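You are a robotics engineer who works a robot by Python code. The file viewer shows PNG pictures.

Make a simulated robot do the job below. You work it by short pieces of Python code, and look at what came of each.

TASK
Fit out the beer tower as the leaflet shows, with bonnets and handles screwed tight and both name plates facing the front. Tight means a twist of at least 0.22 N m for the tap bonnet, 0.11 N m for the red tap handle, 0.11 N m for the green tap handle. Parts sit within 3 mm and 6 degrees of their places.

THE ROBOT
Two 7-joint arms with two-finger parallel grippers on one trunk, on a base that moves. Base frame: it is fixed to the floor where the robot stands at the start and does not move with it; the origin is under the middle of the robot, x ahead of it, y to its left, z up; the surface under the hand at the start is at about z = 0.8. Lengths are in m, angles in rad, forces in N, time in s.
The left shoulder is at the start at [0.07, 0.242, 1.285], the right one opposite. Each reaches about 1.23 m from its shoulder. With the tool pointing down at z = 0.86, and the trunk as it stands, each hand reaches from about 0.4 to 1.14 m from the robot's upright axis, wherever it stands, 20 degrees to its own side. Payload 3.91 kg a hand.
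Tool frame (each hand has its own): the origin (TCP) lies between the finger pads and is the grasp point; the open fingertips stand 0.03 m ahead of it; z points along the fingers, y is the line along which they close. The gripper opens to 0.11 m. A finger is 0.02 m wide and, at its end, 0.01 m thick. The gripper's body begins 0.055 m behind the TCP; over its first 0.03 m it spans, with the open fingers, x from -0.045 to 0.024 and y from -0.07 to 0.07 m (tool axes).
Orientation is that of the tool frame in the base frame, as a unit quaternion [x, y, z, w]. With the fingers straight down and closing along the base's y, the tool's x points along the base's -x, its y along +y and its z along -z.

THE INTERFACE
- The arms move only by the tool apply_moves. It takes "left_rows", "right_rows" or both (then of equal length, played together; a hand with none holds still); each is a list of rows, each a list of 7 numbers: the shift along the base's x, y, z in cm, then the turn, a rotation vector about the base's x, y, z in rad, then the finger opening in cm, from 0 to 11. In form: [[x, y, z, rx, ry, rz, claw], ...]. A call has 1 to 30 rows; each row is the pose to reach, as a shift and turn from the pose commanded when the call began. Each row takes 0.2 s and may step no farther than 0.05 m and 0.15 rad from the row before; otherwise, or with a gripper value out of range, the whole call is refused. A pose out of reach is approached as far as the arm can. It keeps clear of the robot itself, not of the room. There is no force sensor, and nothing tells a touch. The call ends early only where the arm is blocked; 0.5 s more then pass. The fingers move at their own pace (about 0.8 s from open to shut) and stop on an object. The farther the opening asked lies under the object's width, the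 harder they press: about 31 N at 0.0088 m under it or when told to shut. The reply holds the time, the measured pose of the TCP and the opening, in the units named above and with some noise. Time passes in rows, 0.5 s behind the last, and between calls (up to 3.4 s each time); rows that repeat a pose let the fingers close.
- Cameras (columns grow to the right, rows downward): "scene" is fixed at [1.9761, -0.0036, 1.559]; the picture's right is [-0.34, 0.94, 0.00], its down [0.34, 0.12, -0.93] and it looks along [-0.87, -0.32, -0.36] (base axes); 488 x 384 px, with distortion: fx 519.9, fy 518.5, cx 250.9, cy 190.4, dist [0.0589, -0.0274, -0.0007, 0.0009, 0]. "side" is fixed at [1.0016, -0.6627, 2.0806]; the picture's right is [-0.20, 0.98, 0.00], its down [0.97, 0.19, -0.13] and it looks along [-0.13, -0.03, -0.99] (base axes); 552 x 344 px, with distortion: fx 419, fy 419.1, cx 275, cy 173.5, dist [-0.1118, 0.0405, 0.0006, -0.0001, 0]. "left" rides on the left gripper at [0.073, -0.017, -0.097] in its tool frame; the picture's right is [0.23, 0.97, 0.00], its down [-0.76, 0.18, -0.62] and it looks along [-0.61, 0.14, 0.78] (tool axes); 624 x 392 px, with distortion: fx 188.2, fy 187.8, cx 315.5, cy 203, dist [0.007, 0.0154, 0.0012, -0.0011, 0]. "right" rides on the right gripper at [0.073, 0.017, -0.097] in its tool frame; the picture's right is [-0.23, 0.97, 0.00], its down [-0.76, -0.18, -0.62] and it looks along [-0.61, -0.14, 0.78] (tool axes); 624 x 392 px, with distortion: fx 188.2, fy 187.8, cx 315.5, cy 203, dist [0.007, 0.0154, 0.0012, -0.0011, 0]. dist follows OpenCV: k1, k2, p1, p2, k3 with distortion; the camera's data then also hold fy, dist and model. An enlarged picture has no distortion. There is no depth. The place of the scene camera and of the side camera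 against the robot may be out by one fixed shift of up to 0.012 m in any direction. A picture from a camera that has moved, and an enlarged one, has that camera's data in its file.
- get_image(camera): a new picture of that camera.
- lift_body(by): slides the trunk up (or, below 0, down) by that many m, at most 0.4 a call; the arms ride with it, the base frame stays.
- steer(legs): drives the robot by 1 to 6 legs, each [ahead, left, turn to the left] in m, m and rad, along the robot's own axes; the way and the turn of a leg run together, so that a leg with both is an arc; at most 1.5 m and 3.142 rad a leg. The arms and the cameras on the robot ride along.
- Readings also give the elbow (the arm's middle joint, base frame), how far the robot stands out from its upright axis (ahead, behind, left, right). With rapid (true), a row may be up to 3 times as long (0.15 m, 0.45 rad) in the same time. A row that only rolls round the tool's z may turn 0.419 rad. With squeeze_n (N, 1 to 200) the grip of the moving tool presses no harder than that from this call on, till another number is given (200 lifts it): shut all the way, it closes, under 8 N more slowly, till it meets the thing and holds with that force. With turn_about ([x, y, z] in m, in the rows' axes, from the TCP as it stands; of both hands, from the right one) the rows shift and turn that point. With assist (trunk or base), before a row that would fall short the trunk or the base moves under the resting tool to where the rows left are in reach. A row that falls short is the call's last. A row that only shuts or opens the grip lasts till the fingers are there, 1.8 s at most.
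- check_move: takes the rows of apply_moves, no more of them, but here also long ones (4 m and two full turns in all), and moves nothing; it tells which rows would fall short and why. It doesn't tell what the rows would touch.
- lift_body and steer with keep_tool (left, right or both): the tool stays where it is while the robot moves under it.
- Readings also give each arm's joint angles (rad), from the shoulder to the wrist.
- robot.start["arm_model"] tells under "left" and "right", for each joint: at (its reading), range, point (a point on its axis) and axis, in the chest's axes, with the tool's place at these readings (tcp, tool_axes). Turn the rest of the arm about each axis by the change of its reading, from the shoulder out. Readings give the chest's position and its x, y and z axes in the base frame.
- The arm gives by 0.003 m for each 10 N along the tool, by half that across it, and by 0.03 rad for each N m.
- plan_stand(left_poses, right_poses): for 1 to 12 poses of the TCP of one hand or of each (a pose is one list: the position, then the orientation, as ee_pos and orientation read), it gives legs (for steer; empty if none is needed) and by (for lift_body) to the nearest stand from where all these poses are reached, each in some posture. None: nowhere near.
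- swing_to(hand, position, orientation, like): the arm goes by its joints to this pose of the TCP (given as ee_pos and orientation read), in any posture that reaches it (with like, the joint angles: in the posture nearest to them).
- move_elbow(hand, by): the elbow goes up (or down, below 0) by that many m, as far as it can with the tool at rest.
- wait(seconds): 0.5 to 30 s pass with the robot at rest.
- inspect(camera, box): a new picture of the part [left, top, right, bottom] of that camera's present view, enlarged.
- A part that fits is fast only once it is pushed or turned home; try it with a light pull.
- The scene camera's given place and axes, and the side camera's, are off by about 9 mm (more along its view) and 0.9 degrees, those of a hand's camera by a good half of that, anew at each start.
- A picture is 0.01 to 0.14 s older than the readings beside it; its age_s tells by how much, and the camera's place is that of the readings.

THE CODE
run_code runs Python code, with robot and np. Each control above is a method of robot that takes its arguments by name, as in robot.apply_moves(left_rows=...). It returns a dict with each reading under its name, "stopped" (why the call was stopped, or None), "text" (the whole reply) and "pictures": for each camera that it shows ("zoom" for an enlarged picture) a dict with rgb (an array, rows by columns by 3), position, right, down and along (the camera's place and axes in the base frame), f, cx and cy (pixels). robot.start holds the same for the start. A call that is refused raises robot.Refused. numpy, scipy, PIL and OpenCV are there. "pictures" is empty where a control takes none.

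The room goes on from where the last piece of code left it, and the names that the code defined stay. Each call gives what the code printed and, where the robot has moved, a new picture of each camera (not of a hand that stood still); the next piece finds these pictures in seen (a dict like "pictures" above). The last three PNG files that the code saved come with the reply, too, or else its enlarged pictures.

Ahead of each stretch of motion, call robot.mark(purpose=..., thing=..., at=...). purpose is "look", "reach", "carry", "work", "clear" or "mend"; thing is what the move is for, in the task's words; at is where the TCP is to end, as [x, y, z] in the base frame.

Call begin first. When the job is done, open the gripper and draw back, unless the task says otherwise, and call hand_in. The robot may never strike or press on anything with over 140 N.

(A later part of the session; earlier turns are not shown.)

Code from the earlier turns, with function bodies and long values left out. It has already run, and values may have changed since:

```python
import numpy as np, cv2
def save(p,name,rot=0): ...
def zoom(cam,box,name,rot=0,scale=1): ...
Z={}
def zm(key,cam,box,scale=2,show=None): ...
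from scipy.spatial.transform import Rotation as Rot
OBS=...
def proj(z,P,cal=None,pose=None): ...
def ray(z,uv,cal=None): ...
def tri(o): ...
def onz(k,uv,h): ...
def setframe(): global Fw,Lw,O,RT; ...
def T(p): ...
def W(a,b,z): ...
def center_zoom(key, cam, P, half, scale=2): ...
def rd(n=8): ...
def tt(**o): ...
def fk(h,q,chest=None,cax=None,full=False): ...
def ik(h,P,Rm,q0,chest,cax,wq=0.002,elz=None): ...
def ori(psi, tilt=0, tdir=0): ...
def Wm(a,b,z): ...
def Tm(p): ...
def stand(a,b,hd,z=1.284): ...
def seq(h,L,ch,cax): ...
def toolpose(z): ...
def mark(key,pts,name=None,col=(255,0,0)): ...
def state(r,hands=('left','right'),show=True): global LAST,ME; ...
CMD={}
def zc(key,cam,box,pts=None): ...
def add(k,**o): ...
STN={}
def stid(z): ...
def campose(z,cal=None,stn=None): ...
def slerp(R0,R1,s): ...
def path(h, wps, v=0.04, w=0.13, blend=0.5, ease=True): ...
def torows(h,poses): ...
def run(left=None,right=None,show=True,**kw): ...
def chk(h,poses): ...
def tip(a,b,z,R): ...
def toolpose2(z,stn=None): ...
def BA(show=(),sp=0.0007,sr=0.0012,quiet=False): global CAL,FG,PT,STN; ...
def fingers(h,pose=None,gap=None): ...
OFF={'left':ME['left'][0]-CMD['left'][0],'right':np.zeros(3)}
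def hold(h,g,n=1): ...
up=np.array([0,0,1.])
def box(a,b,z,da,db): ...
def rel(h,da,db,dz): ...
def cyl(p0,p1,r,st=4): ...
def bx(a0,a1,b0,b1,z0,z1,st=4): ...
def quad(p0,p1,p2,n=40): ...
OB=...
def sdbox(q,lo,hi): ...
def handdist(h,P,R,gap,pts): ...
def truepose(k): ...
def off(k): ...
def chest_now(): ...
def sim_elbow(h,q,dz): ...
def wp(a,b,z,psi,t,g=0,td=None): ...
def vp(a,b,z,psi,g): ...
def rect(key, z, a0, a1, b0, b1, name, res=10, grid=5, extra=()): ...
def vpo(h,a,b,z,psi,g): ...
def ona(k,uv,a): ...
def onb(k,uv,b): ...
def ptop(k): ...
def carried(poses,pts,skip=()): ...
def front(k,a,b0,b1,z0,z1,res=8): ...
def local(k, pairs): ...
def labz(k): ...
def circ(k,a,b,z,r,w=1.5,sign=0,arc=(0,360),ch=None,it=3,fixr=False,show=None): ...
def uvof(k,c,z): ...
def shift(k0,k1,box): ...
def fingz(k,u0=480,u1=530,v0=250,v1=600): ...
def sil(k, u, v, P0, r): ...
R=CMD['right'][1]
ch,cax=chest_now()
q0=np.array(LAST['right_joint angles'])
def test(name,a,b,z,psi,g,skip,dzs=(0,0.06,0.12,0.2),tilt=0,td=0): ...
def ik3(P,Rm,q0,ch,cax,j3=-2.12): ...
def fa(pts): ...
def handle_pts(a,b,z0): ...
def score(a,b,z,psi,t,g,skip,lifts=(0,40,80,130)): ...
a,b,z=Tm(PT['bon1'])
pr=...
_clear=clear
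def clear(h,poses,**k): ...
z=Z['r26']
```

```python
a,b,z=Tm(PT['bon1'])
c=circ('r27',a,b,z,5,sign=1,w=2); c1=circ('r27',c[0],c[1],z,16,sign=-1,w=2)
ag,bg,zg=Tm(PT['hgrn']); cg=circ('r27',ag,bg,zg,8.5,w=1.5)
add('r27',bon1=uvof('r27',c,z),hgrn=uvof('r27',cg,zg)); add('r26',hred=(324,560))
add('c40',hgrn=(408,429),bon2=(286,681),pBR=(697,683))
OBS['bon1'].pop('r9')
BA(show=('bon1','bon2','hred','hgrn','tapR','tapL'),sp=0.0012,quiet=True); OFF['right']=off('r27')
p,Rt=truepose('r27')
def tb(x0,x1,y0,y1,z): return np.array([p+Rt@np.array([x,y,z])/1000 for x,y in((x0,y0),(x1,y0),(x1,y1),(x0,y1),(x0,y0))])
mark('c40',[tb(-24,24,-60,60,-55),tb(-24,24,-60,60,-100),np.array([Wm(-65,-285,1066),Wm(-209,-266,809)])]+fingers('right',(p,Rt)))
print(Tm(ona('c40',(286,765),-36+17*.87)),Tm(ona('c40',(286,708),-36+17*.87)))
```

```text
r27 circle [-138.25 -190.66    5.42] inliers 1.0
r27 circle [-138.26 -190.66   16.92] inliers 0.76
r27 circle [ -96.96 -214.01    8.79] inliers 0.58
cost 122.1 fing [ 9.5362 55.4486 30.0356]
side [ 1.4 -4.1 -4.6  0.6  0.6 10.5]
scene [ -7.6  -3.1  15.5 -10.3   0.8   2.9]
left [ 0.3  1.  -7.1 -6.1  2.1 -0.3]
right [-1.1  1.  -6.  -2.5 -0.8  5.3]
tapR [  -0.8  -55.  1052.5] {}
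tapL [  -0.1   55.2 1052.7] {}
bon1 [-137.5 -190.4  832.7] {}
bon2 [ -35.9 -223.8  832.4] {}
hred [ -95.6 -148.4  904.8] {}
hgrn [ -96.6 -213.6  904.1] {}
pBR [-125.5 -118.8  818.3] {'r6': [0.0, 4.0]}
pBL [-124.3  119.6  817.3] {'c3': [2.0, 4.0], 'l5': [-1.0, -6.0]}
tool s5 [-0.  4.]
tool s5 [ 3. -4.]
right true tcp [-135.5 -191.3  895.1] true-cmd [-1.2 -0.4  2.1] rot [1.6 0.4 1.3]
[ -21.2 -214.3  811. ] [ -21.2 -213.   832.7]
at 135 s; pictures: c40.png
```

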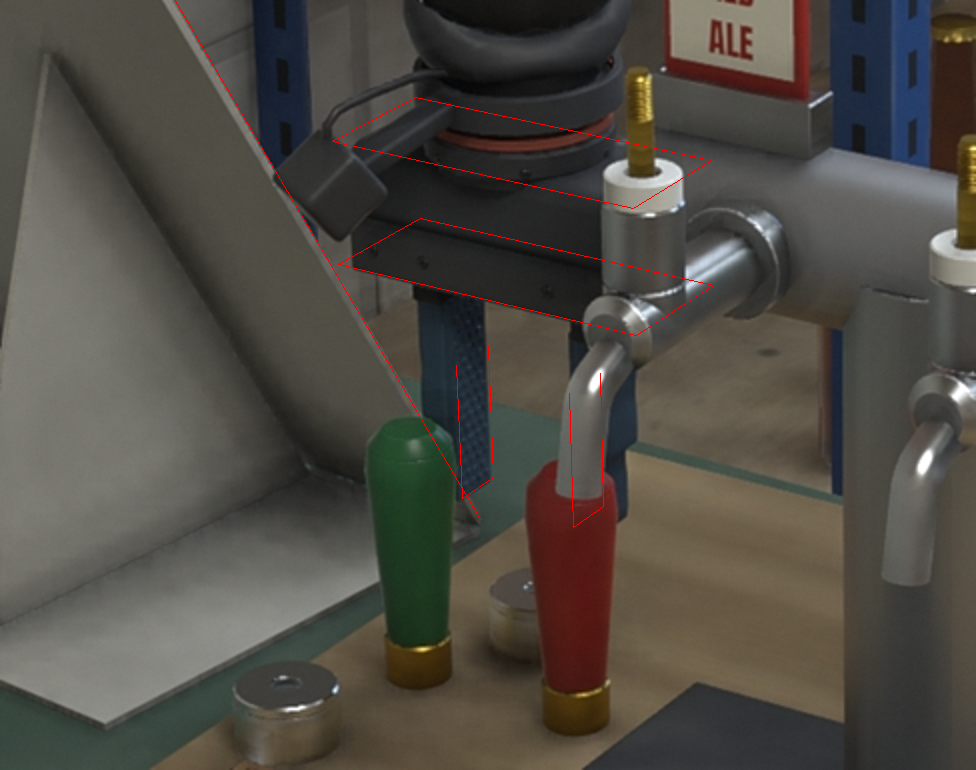

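```python
a,b,z=Tm(PT['bon1'])
pr=path('right',[vpo('right',a,b,821,0,0.044)],v=0.015); clear('right',pr,skip=('bon1',),thr=20)
r=run(right=pr+[(pr[-1][0],pr[-1][1],0.02)])
zc('r28','right',[260,125,370,215]); center_zoom('c41','scene',Wm(-110,-190,880),45)
```

```text
right 5 {'hred': (6.7, 'body', 4), 'hgrn': (6.3, 'body', 4)}
   q min [ 1.5   1.36 -2.18  2.01 -1.91  0.98  0.91] max [ 1.56  1.41 -2.15  2.05 -1.88  1.05  0.94] end elbow [-407. -497. 1331.]
right: tcp [-138.3 -190.2  850. ] read-cam [-0.2 -1.3 -0.5] [-0.  2.  2.] gap 34.9 q [ 1.49  1.37 -2.16  2.02 -1.92  0.99  0.94] elbow [-417.1 -498.  1335.1]
   meas-cmd [-2.  -0.2  1.1] rot(mrad) [4.  6.7 2.6]
t 136.4 stopped None chest [0.136, -0.1031, 1.3641] base [0.126, -0.0964, 0.004]
at 136 s; pictures: scene, right, side, r28.png, c41.png
```

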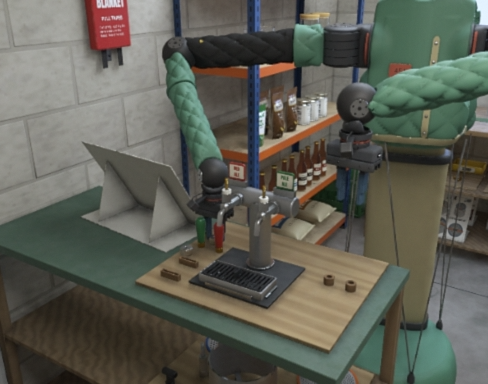

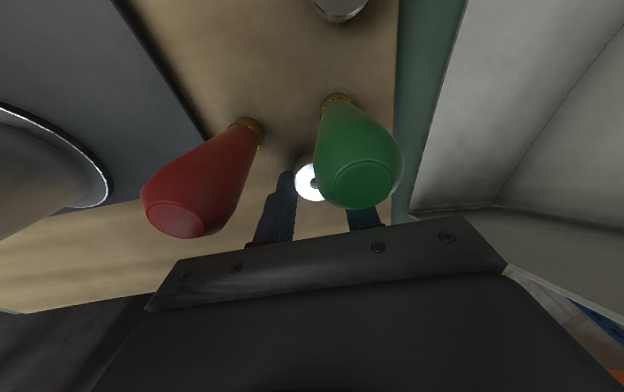

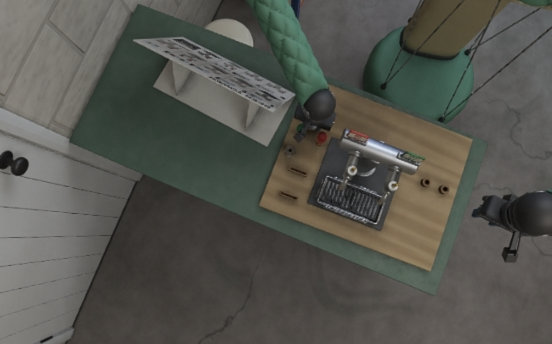

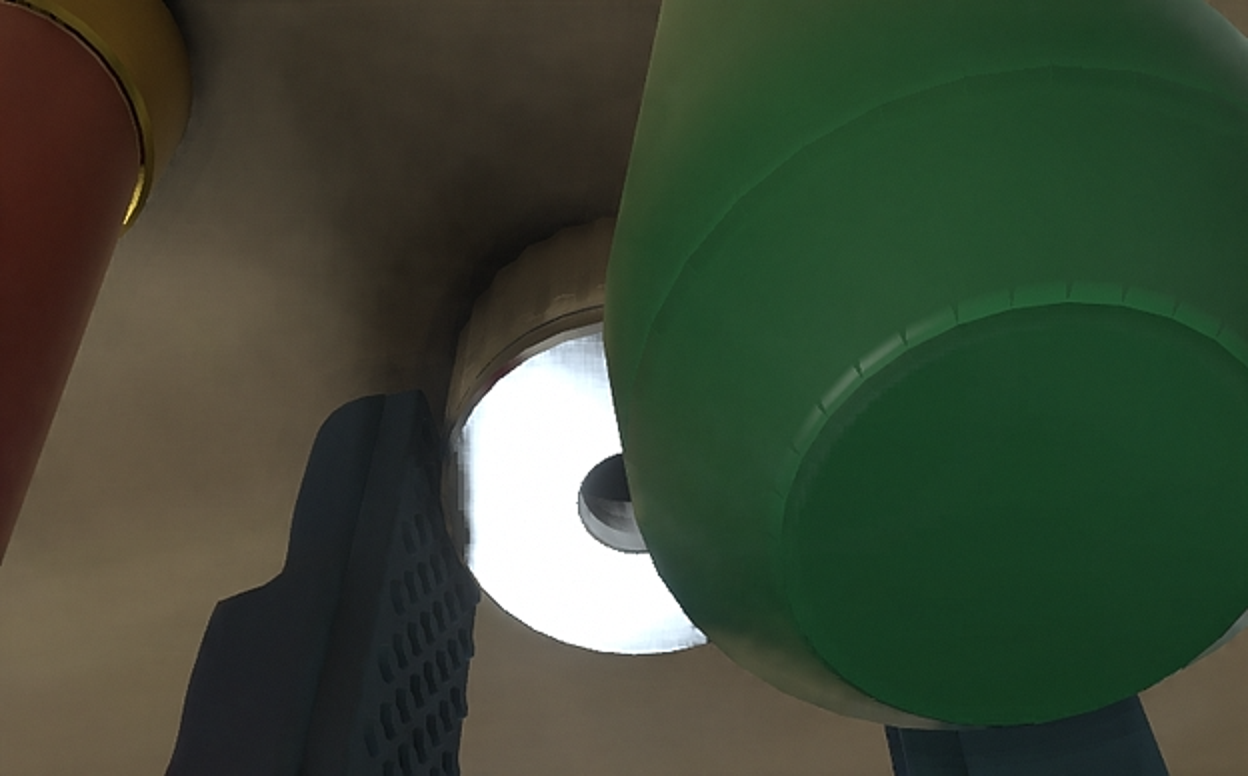

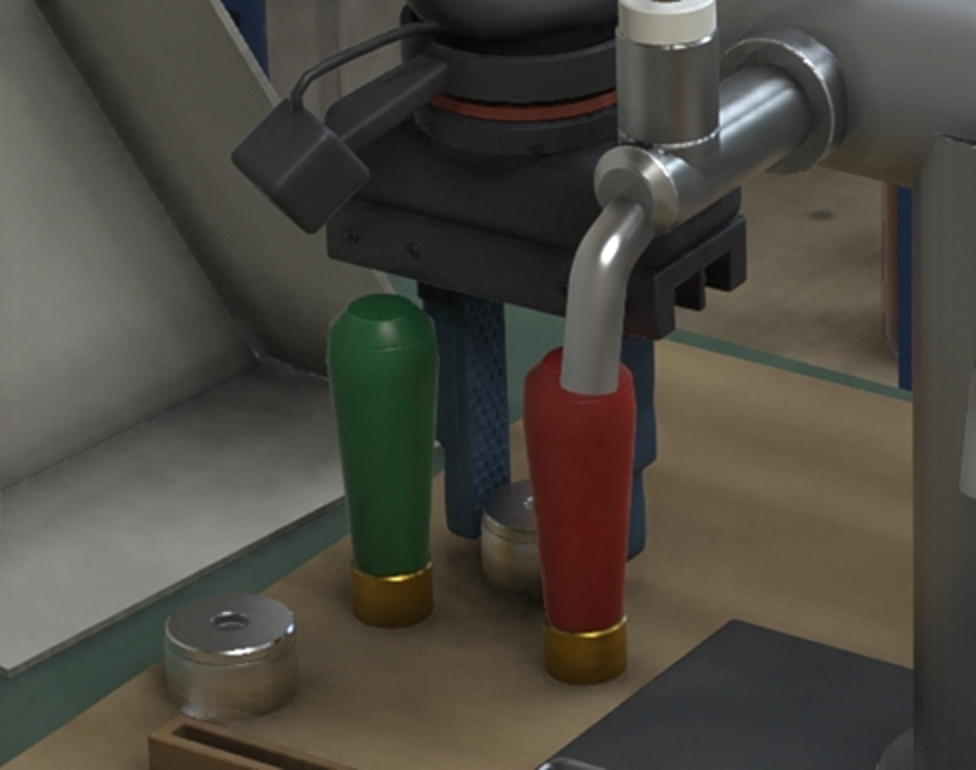

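```python
del OB['bon1']; R=CMD['right'][1]; aL,bL,zL=Tm(PT['tapL']); aR,bR,zR=Tm(PT['tapR'])
pr=path('right',[(rel('right',-4,0,110),R,0.02),vpo('right',-140,-190,1060,10,0.02),vpo('right',-120,-170,1150,55,0.02),vpo('right',-20,-40,1150,140,0.02),vpo('right',aL,bL,1140,205,0.02),vpo('right',aL,bL,1102,215,0.02)],v=0.042,w=0.145)
BON=cyl((0,0,18),(0,0,41),17.5)/1000
clear('right',pr); carried([(P+OFF['right'],R_,g) for P,R_,g in pr],BON); chk('right',pr)
```

```text
right 33 {'bar': (24.0, 'body', 2), 'leaflet': (23.5, 'body', 0), 'hred': (14.6, 'body', 0), 'hgrn': (14.4, 'body', 0), 'levL': (10.0, 'finger', 32)}
   q min [ 1.5   0.99 -2.16  1.96 -1.91  1.   -2.62] max [ 1.86  1.55 -1.82  2.21 -1.51  1.56  0.93] end elbow [-242. -376. 1401.]
  part hred 28.5 1
  part hgrn 16.6 1
  part levL 13.5 32
33 rows: every row is in reach
at 136 s; pictures: scene, side
```

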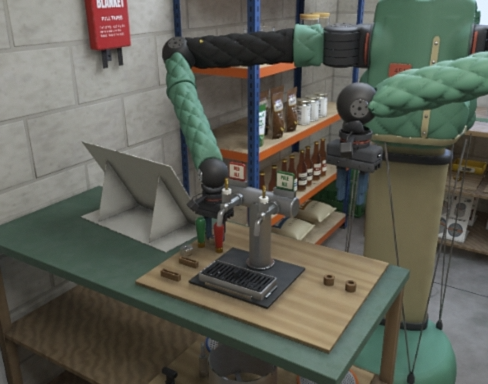

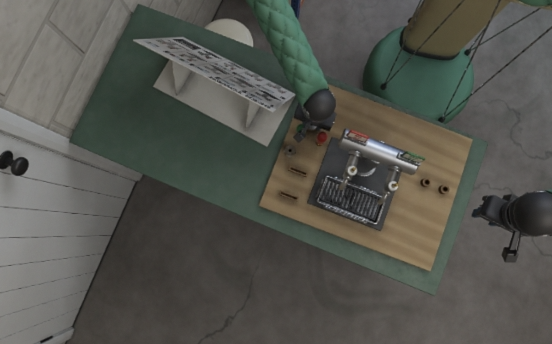

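```python
robot.mark(purpose='carry',thing='tap bonnet',at=vpo('right',aL,bL,1060,215,0)[0].tolist())
r=run(right=pr)
zc('r29','right',[260,115,370,205]); center_zoom('c42','scene',Wm(0,55,1085),25); zc('l28','left',[495,150,615,230])
```

```text
right: tcp [  -0.4   55.2 1130.1] read-cam [-0.4  0.2 -1.1] [-0.  3.  2.] gap 34.9 q [ 1.74  1.   -1.84  1.98 -1.55  1.4  -2.61] elbow [-250.  -378.4 1406.7]
   meas-cmd [-1.6 -0.4  0.3] rot(mrad) [ 6.9 -4.8  1.1]
t 144.0 stopped None chest [0.1376, -0.1014, 1.3643] base [0.126, -0.0964, 0.004]
at 144 s; pictures: scene, right, side, r29.png, c42.png, l28.png
```

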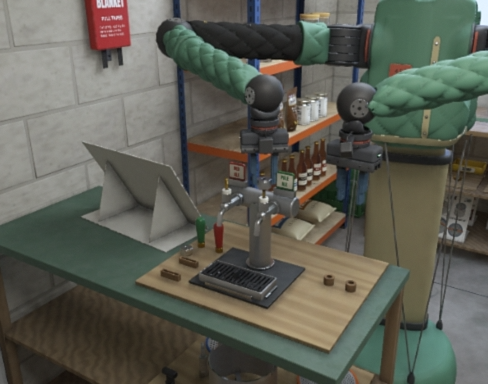

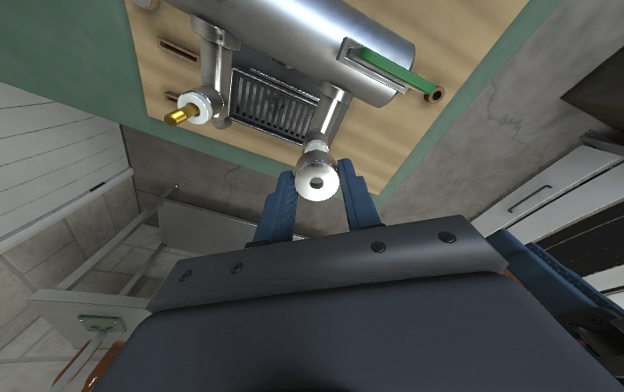

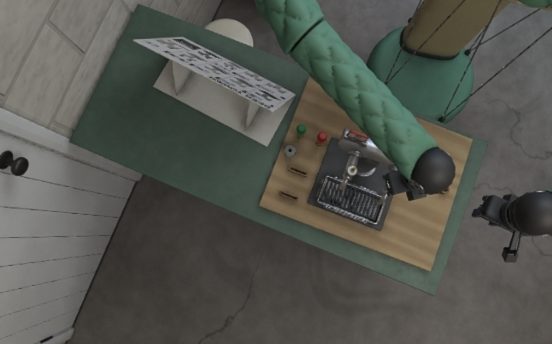

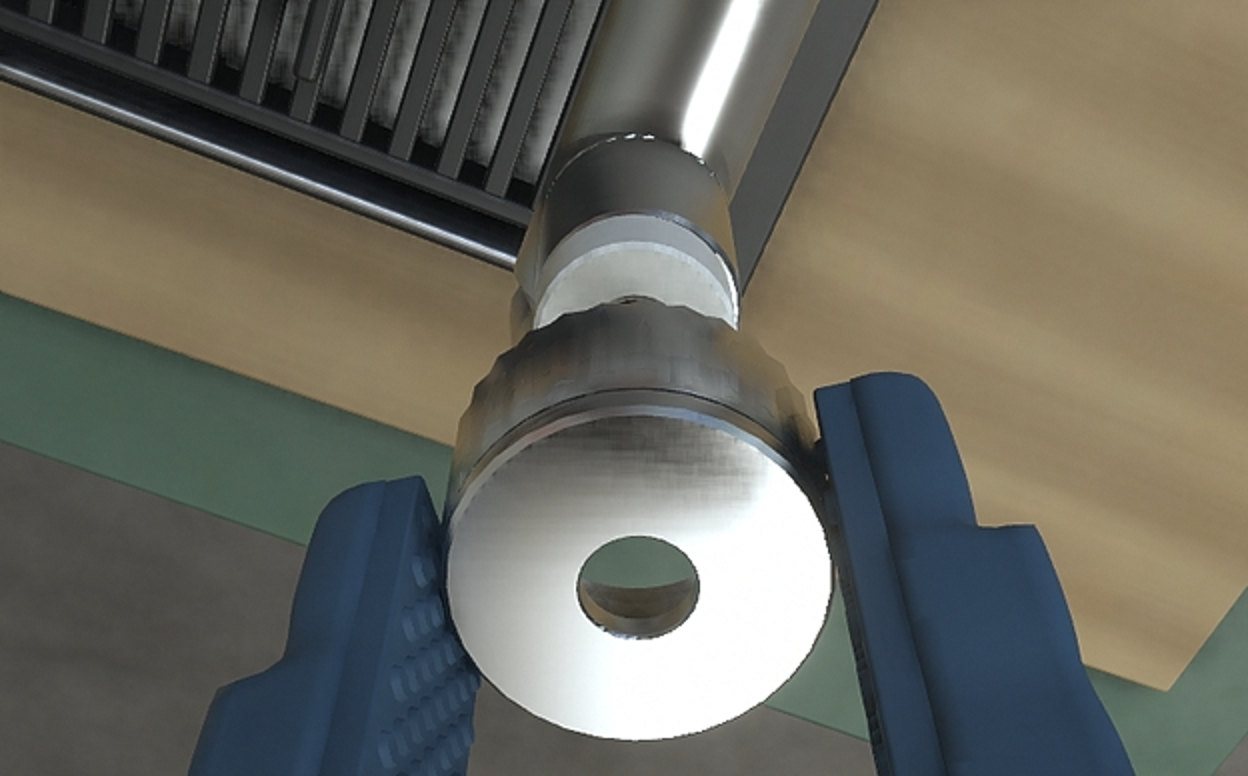

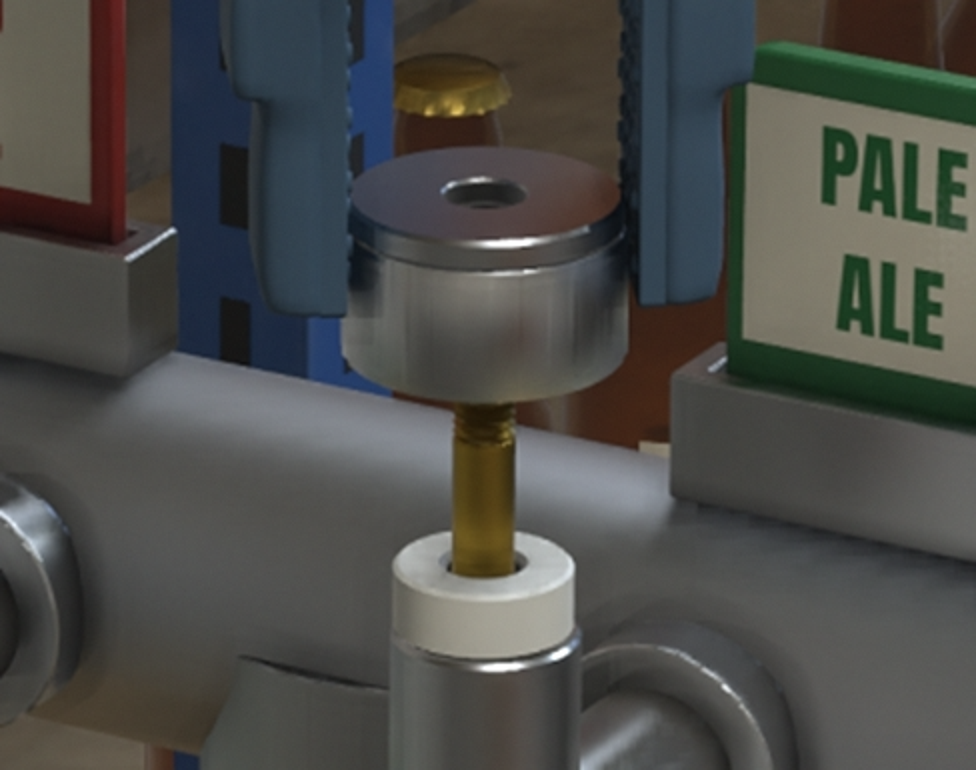

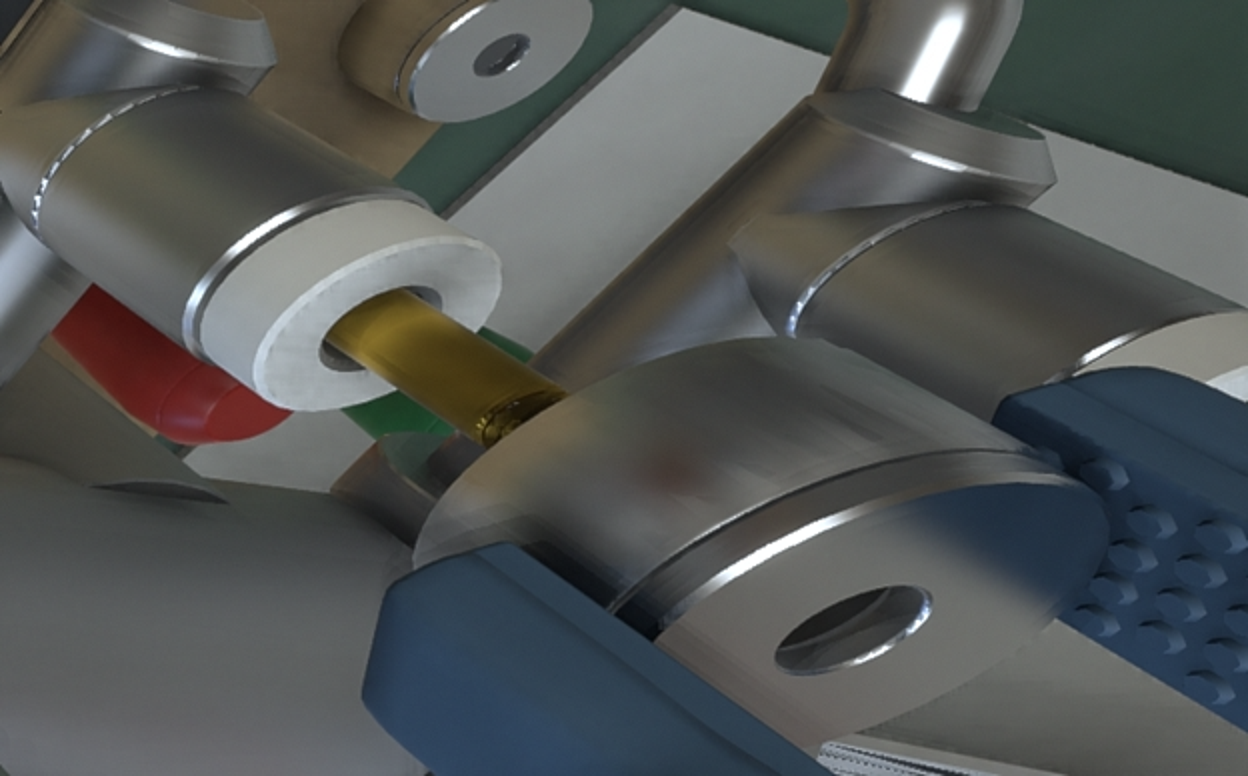

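```python
wL=Wm(-0.2,54.8,1061.6)
print(proj(Z['c42'],wL))
c=circ('l28',*Tm(onz('l28',(380,327),wL[2])),5.5,w=1,sign=1)
local('l28',[(wL,uvof('l28',c,1061.6)),('bon2',(501,55))])
pb=tt(l28=(853,631),c42=(484,192))
cb=circ('l28',*Tm(pb),5.4,w=.8); cb=circ('c42',*Tm(pb),5.4,w=.8)
c=circ('r29',*Tm(onz('r29',(637,325),wL[2])),11,w=1,arc=(130,300))
local('r29',[(wL,uvof('r29',c,1061.6))]); off('r29')
cb=circ('r29',*Tm(onz('r29',(638,588),pb[2])),5.4,w=.8,sign=1)
p,Rt=truepose('r29'); print('bonnet top in tool',(pb-p)@Rt*1000)
```

```text
[483.2602 562.9755]
l28 circle [ 0.09 54.74  5.65] inliers 0.79
local [-0.4  0.   0.5 -0.1  1.8  0.9] res [-0.7 -0.4  1.4  0.8]
[   0.4   54.9 1111.8] {'l28': [2.0, 1.0], 'c42': [0.0, 1.0]}
l28 circle [ 0.44 55.35  5.43] inliers 0.71
c42 circle [ 0.9  55.27  4.94] inliers 0.75
r29 circle [-4.56 54.15 10.89] inliers 0.63
local [-1.   3.7  1.  -0.5 -0.1 -0. ] res [-0.1  0.4]
right true tcp [   3.2   55.5 1131.7] true-cmd [ 2.1 -0.1  1.8] rot [ 7.  -5.3  1. ]
r29 circle [ 3.61 55.79  5.48] inliers 0.98
bonnet top in tool [ 2.8916  1.0431 19.8977]
at 144 s; pictures: none, as the robot has not moved
```

```python
STN.pop(Z['r29']['id'])
R=CMD['right'][1]
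r=run(right=[(rel('right',-0.5,0,z),R,0.02) for z in(-3,-9,-15,-21,-27,-33,-38,-40)])
center_zoom('c43','scene',Wm(0,55,1065),25); zc('l29','left',[480,140,600,220])
```

```text
right: tcp [  -1.    54.9 1092.3] read-cam [-1.   0.3  0.3] [-1.  2. -2.] gap 34.9 q [ 1.7   0.99 -1.88  1.97 -1.59  1.35 -2.6 ] elbow [-245.5 -373.9 1397.3]
   meas-cmd [-1.7 -0.7  2.5] rot(mrad) [ 5.3 -4.  -3. ]
t 146.0 stopped None chest [0.1378, -0.1012, 1.3641] base [0.126, -0.0964, 0.004]
at 146 s; pictures: scene, right, side, c43.png, l29.png
```

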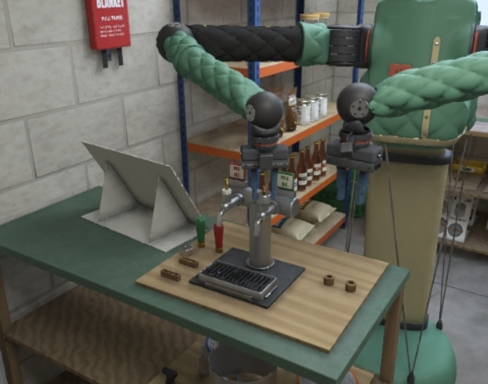

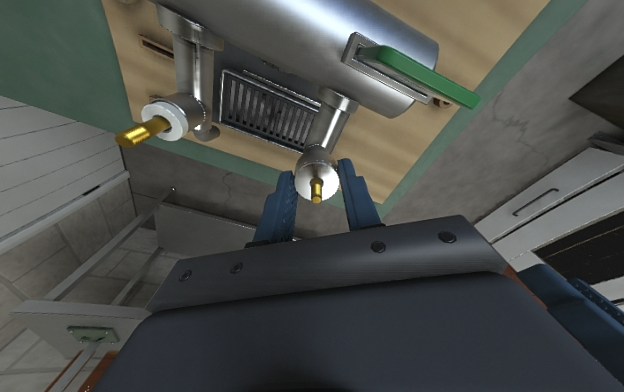

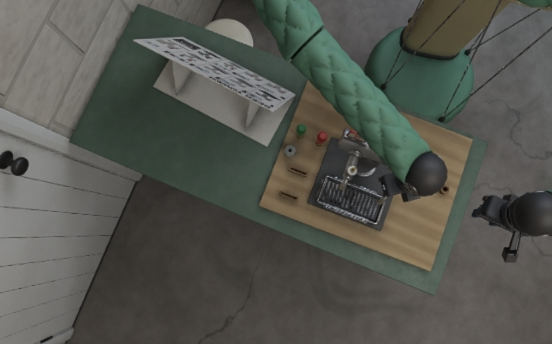

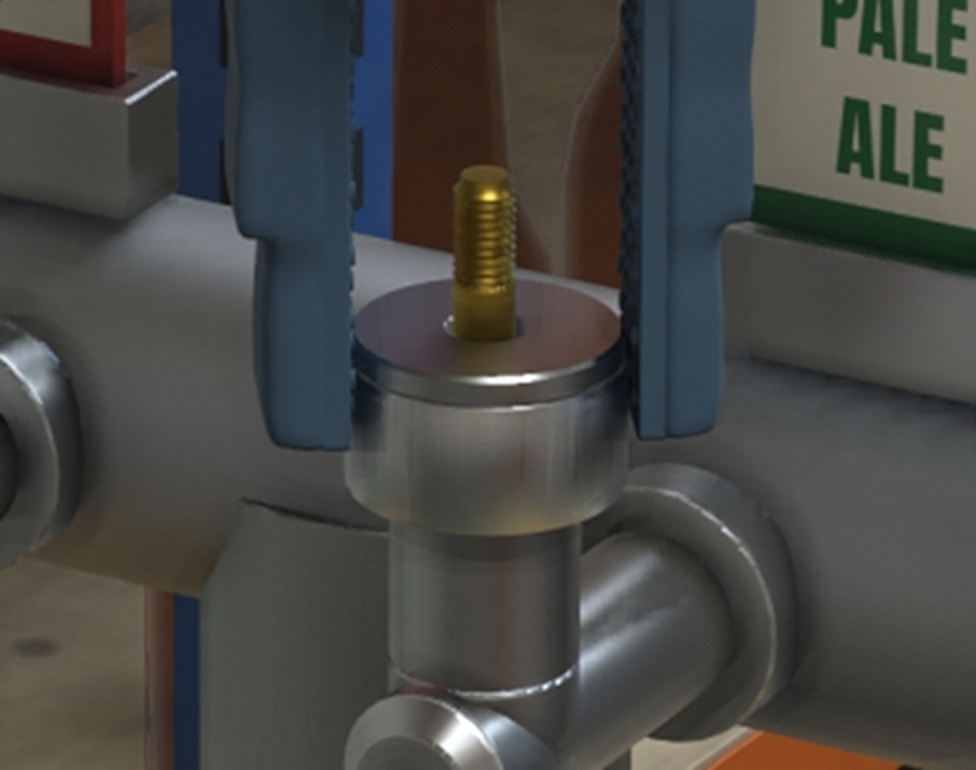

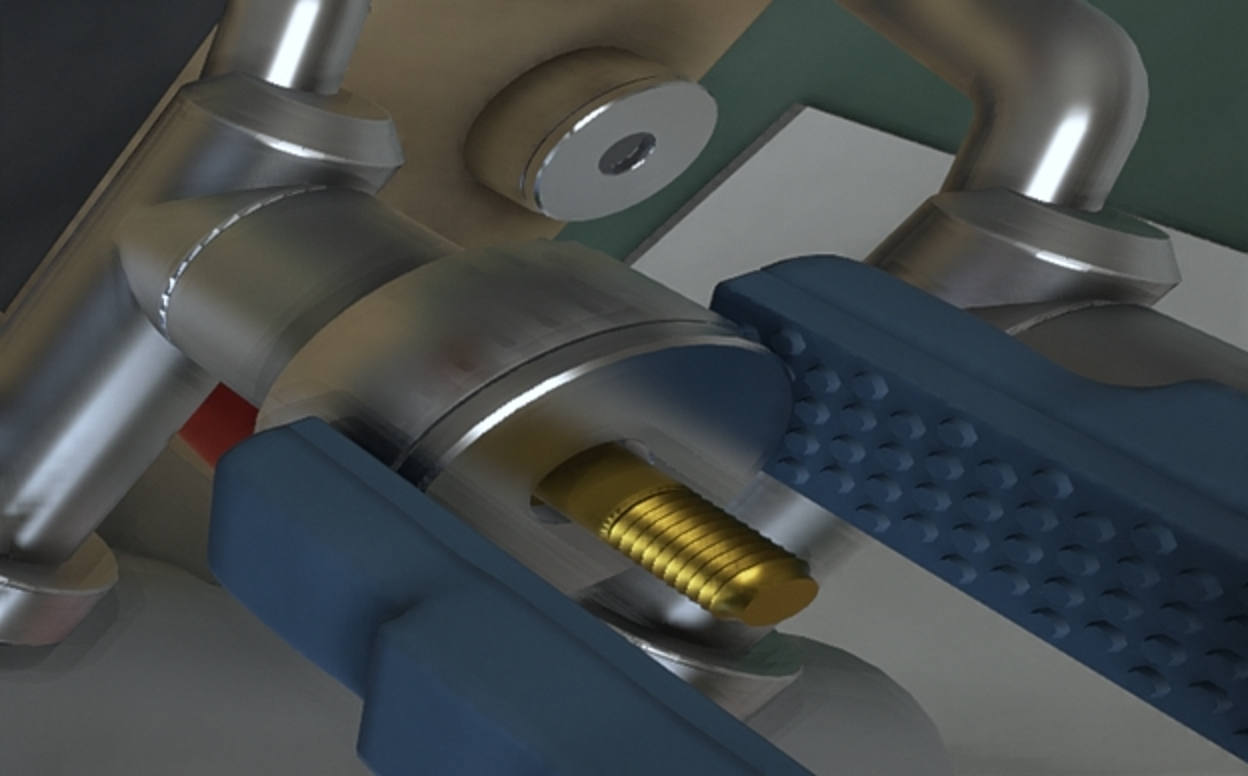

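```python
def axz(k,uv,ab,r=0):
    # height of a point seen at uv on the near side (radius r) of an upright axis
    p,d=ray(Z[k],uv); c=Wm(ab[0],ab[1],0); dh=d[:2]/np.linalg.norm(d[:2]); t=((c[:2]-p[:2])@dh-r/1000)/np.linalg.norm(d[:2]); return round(float((p+d*t)[2]*1000),2)
print(axz('c42',(484,192),(aL,bL)),axz('c43',(487,326),(aL,bL)),'bottom',axz('c42',(484,402),(aL,bL),18),axz('c43',(487,534),(aL,bL),18))
```

```text
1111.83 1072.62 bottom 1090.81 1051.82
at 146 s; pictures: none, as the robot has not moved
```

```python
def roll(h,ang,dz,g,step=0.38,da=0,db=0):
    # clockwise seen from above for ang>0
    n=int(np.ceil(abs(ang)/step))+1; s=np.cumsum(np.r_[0.5,np.ones(n-2),0.5]); s/=s[-1]
    return [(rel(h,da*t,db*t,dz*t),Rot.from_euler('z',-ang*t).as_matrix()@CMD[h][1],g) for t in s]
def psi(h): x=T(O+CMD[h][1][:,0]); return np.degrees(np.arctan2(x[1],x[0]))
robot.mark(purpose='work',thing='tap bonnet',at=rel('right',0,0,-4).tolist())
r=run(right=[(rel('right',0,0,-1.5),R,0),(rel('right',0,0,-3),R,0)],squeeze_n=20)
center_zoom('c44','scene',Wm(0,55,1065),25)
pr=roll('right',np.pi,-1,0,0.3)
try: r=run(right=pr)
except robot.Refused as e: print('refused',e)
center_zoom('c45','scene',Wm(0,55,1065),25)
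```

```text
right: tcp [  -0.5   54.8 1090. ] read-cam [-0.5  0.3  0.6] [-1.  1. -0.] gap 34.8 q [ 1.7   0.99 -1.88  1.96 -1.59  1.36 -2.6 ] elbow [-244.8 -371.8 1394.7]
   meas-cmd [-1.2 -0.8  3.2] rot(mrad) [ 0.8  5.7 -1.3]
t 146.7 stopped None chest [0.1373, -0.1014, 1.3642] base [0.126, -0.0964, 0.004]
right: tcp [  -1.6   56.2 1089.3] read-cam [1.3 1.8 1.4] [-1.  1. -0.] gap 34.8 q [ 1.68  0.99 -1.85  1.96 -1.6   1.37  0.54] elbow [-246.4 -374.  1387.2]
   meas-cmd [-2.2  0.6  3.4] rot(mrad) [ 0.1  6.1 -3.1]
t 149.5 stopped None chest [0.1371, -0.1017, 1.3648] base [0.126, -0.0964, 0.004]
at 149 s; pictures: scene, right, side, c44.png, c45.png
```

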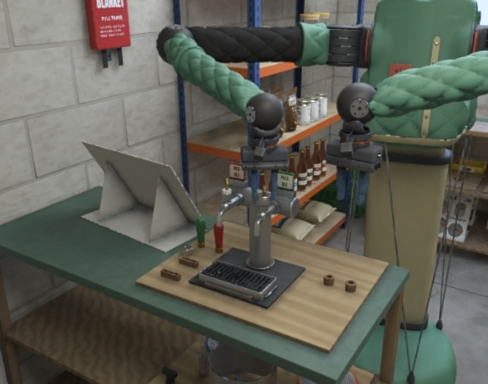

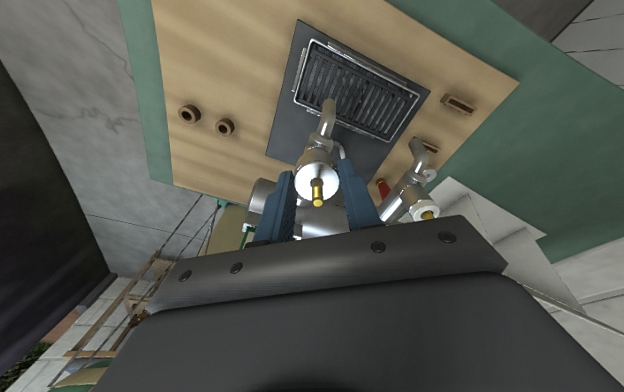

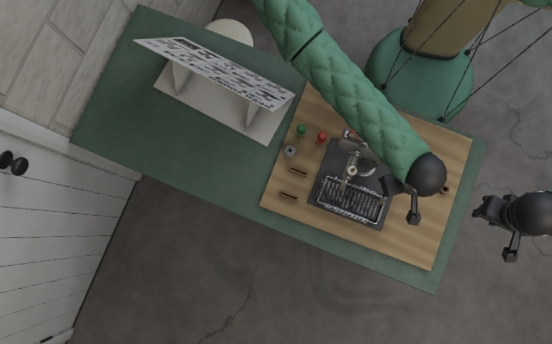

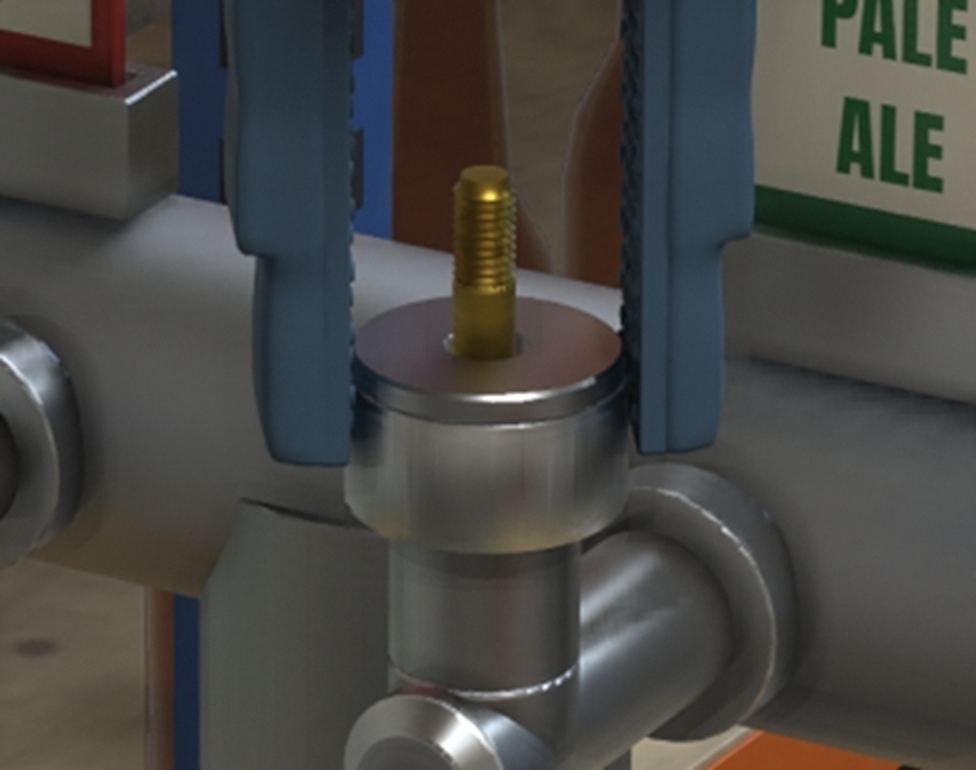

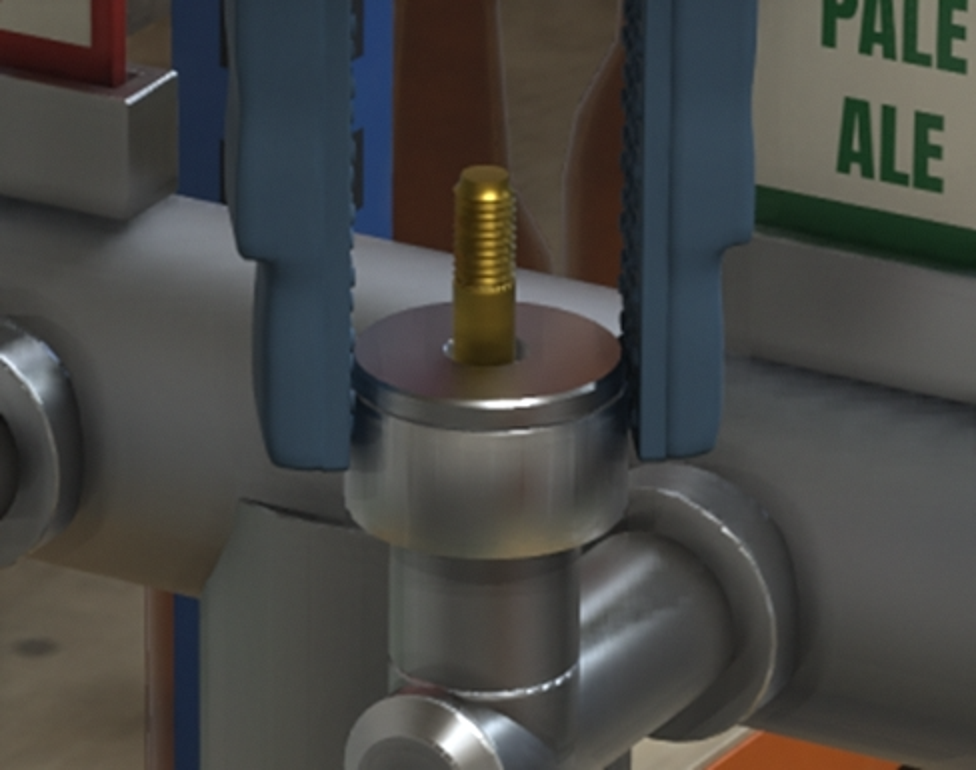

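```python
import inspect as _i
print(LAST["right joints allow a turn about the tool's z of"])
robot.mark(purpose='work',thing='tap bonnet',at=list(map(float,rel('right',0,0,-0.7))))
r=run(right=roll('right',2.3,-0.7,0,step=0.38),squeeze_n=20)
center_zoom('c46','scene',Wm(0,55,1065),25)
zc('l46','left',[480,140,600,220])
zc('r46','right',[260,115,370,205])
```

```text
[2.443, -3.491]
right: tcp [   0.    55.8 1088.8] read-cam [-1.2  0.1  1.1] [-1.  1. -2.] gap 34.8 q [ 1.67  0.99 -1.85  1.96 -1.6   1.37  2.84] elbow [-247.  -372.  1387.7]
   meas-cmd [-0.6  0.2  3.6] rot(mrad) [ 2.5  6.1 -2.7]
t 151.4 stopped None chest [0.1376, -0.1012, 1.3639] base [0.126, -0.0964, 0.004]
at 151 s; pictures: scene, right, side, c46.png, l46.png, r46.png
```

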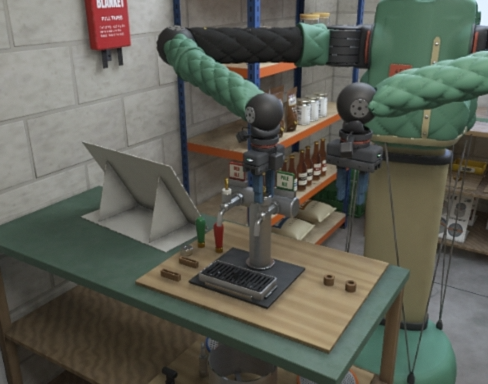

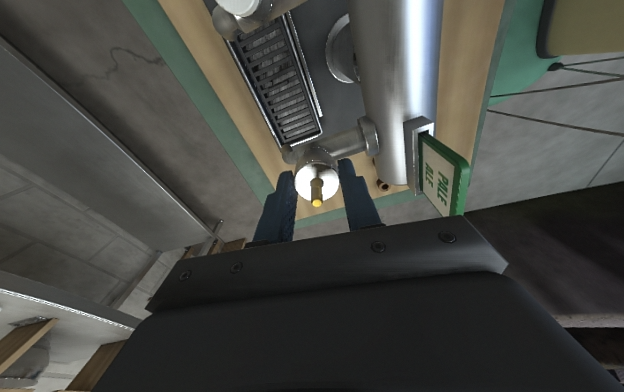

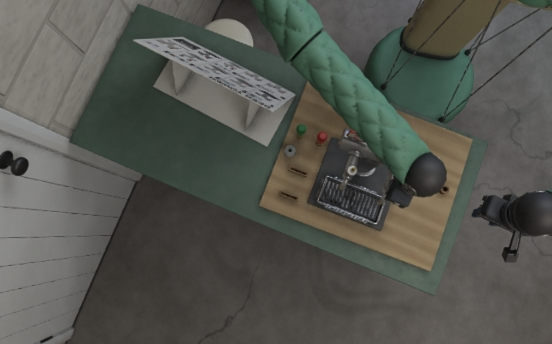

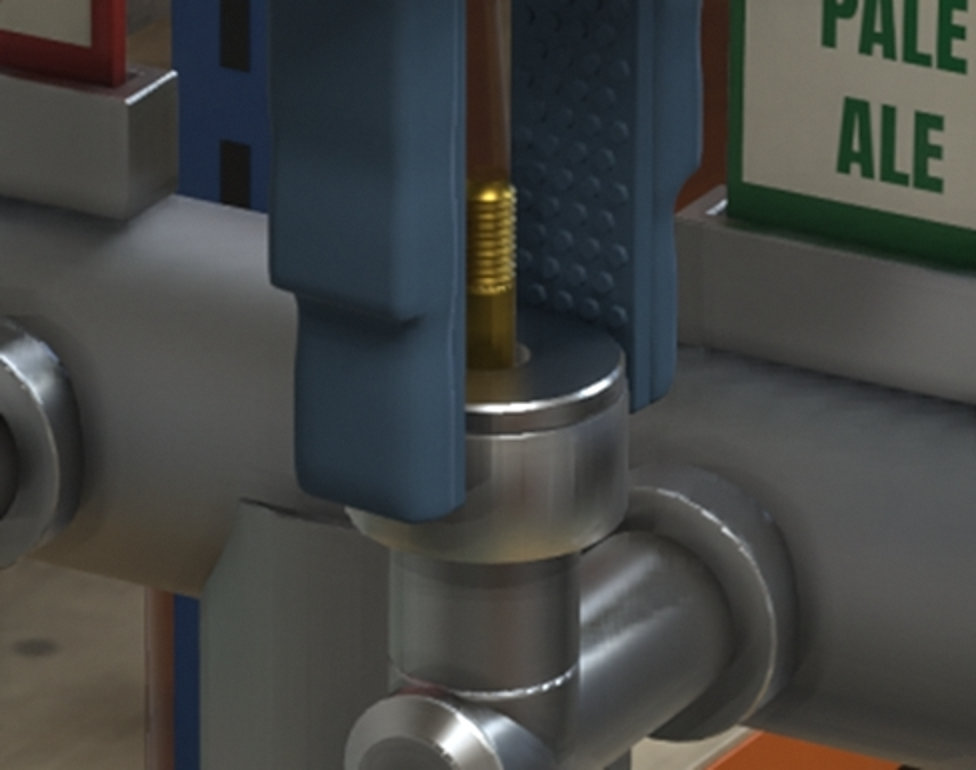

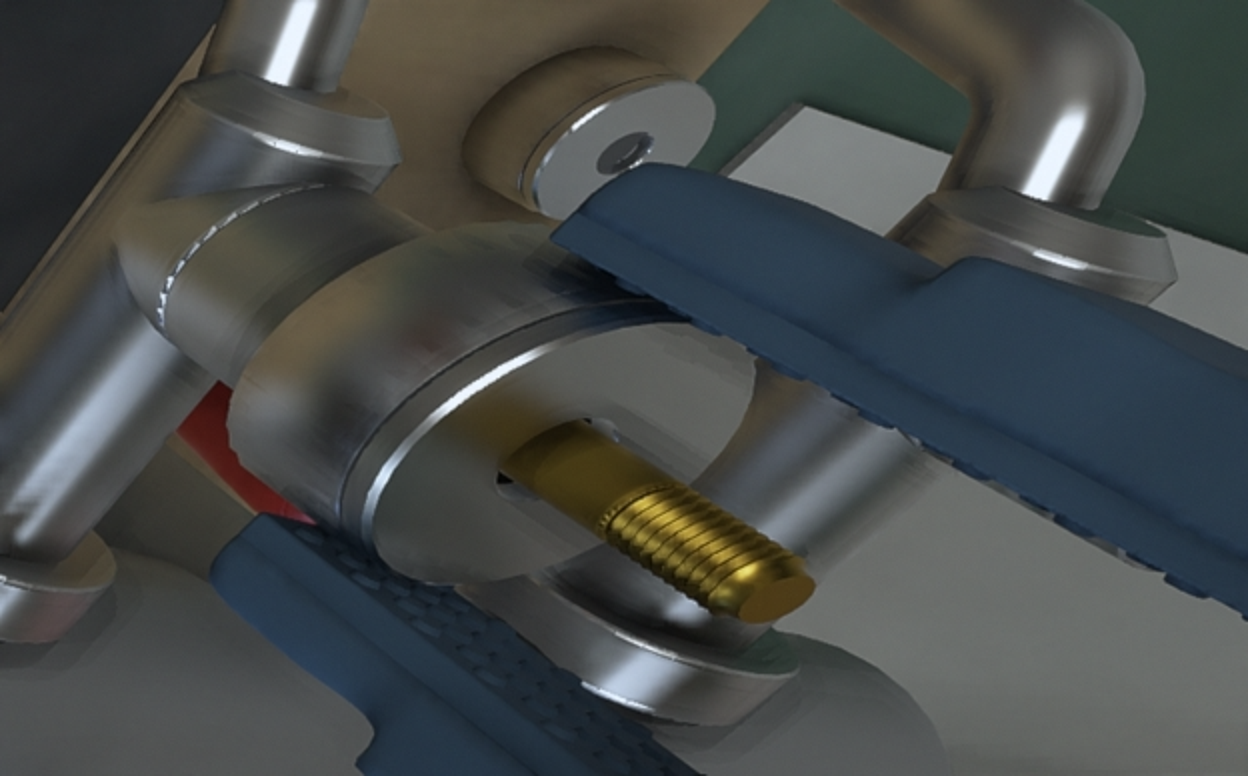

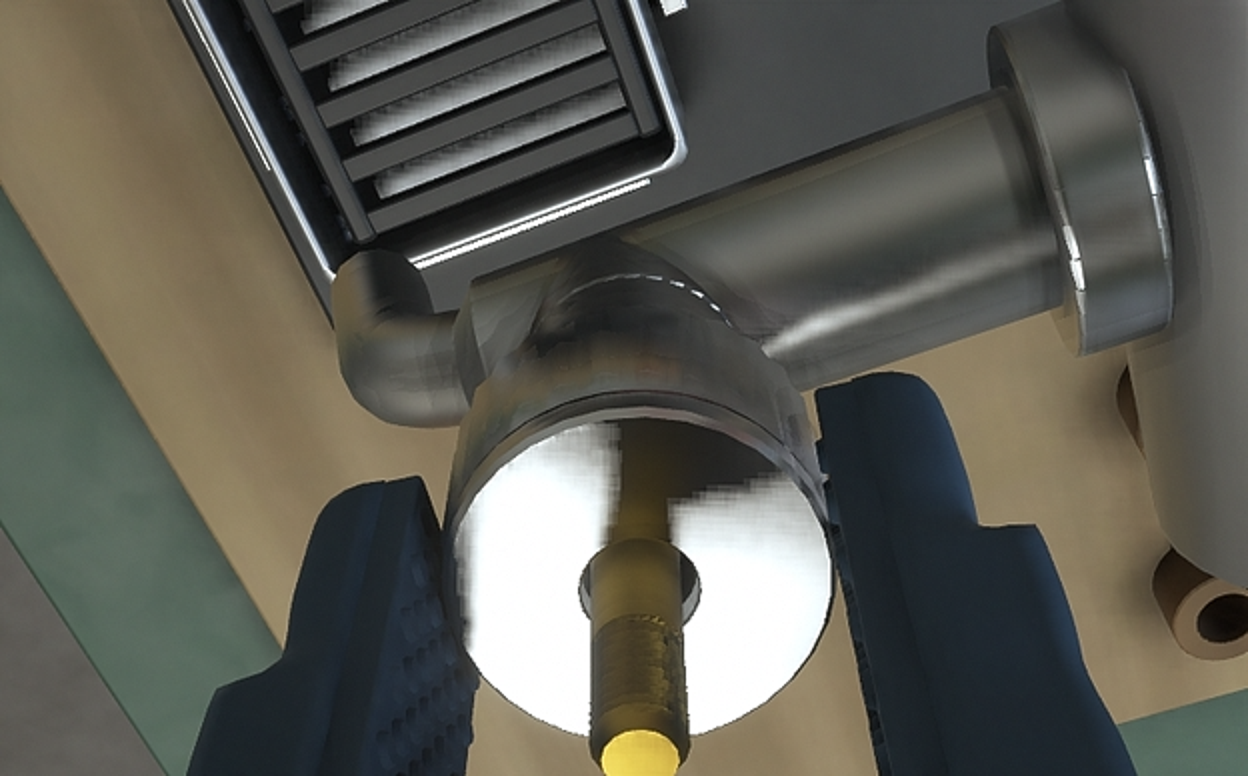

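```python
robot.mark(purpose='work',thing='tap bonnet',at=list(map(float,rel('right',0,0,-1))))
r=run(right=hold('right',0.046,1),show=False)
ps=roll('right',-5.65,-1.0,0.046,step=0.40)
r=run(right=ps)
center_zoom('c47','scene',Wm(0,55,1065),25)
zc('r47','right',[260,115,370,205])
```

```text
right: tcp [  -1.5   56.1 1087.6] read-cam [-2.1  0.2  0.2] [-1.  1.  1.] gap 46.0 q [ 1.7   0.98 -1.88  1.97 -1.6   1.35 -2.81] elbow [-245.1 -371.3 1395.1]
   meas-cmd [-2.1  0.5  3.5] rot(mrad) [-2.5 -0.6  5.9]
t 155.9 stopped None chest [0.1392, -0.1013, 1.3619] base [0.126, -0.0964, 0.004]
at 156 s; pictures: scene, right, side, c47.png, r47.png
```

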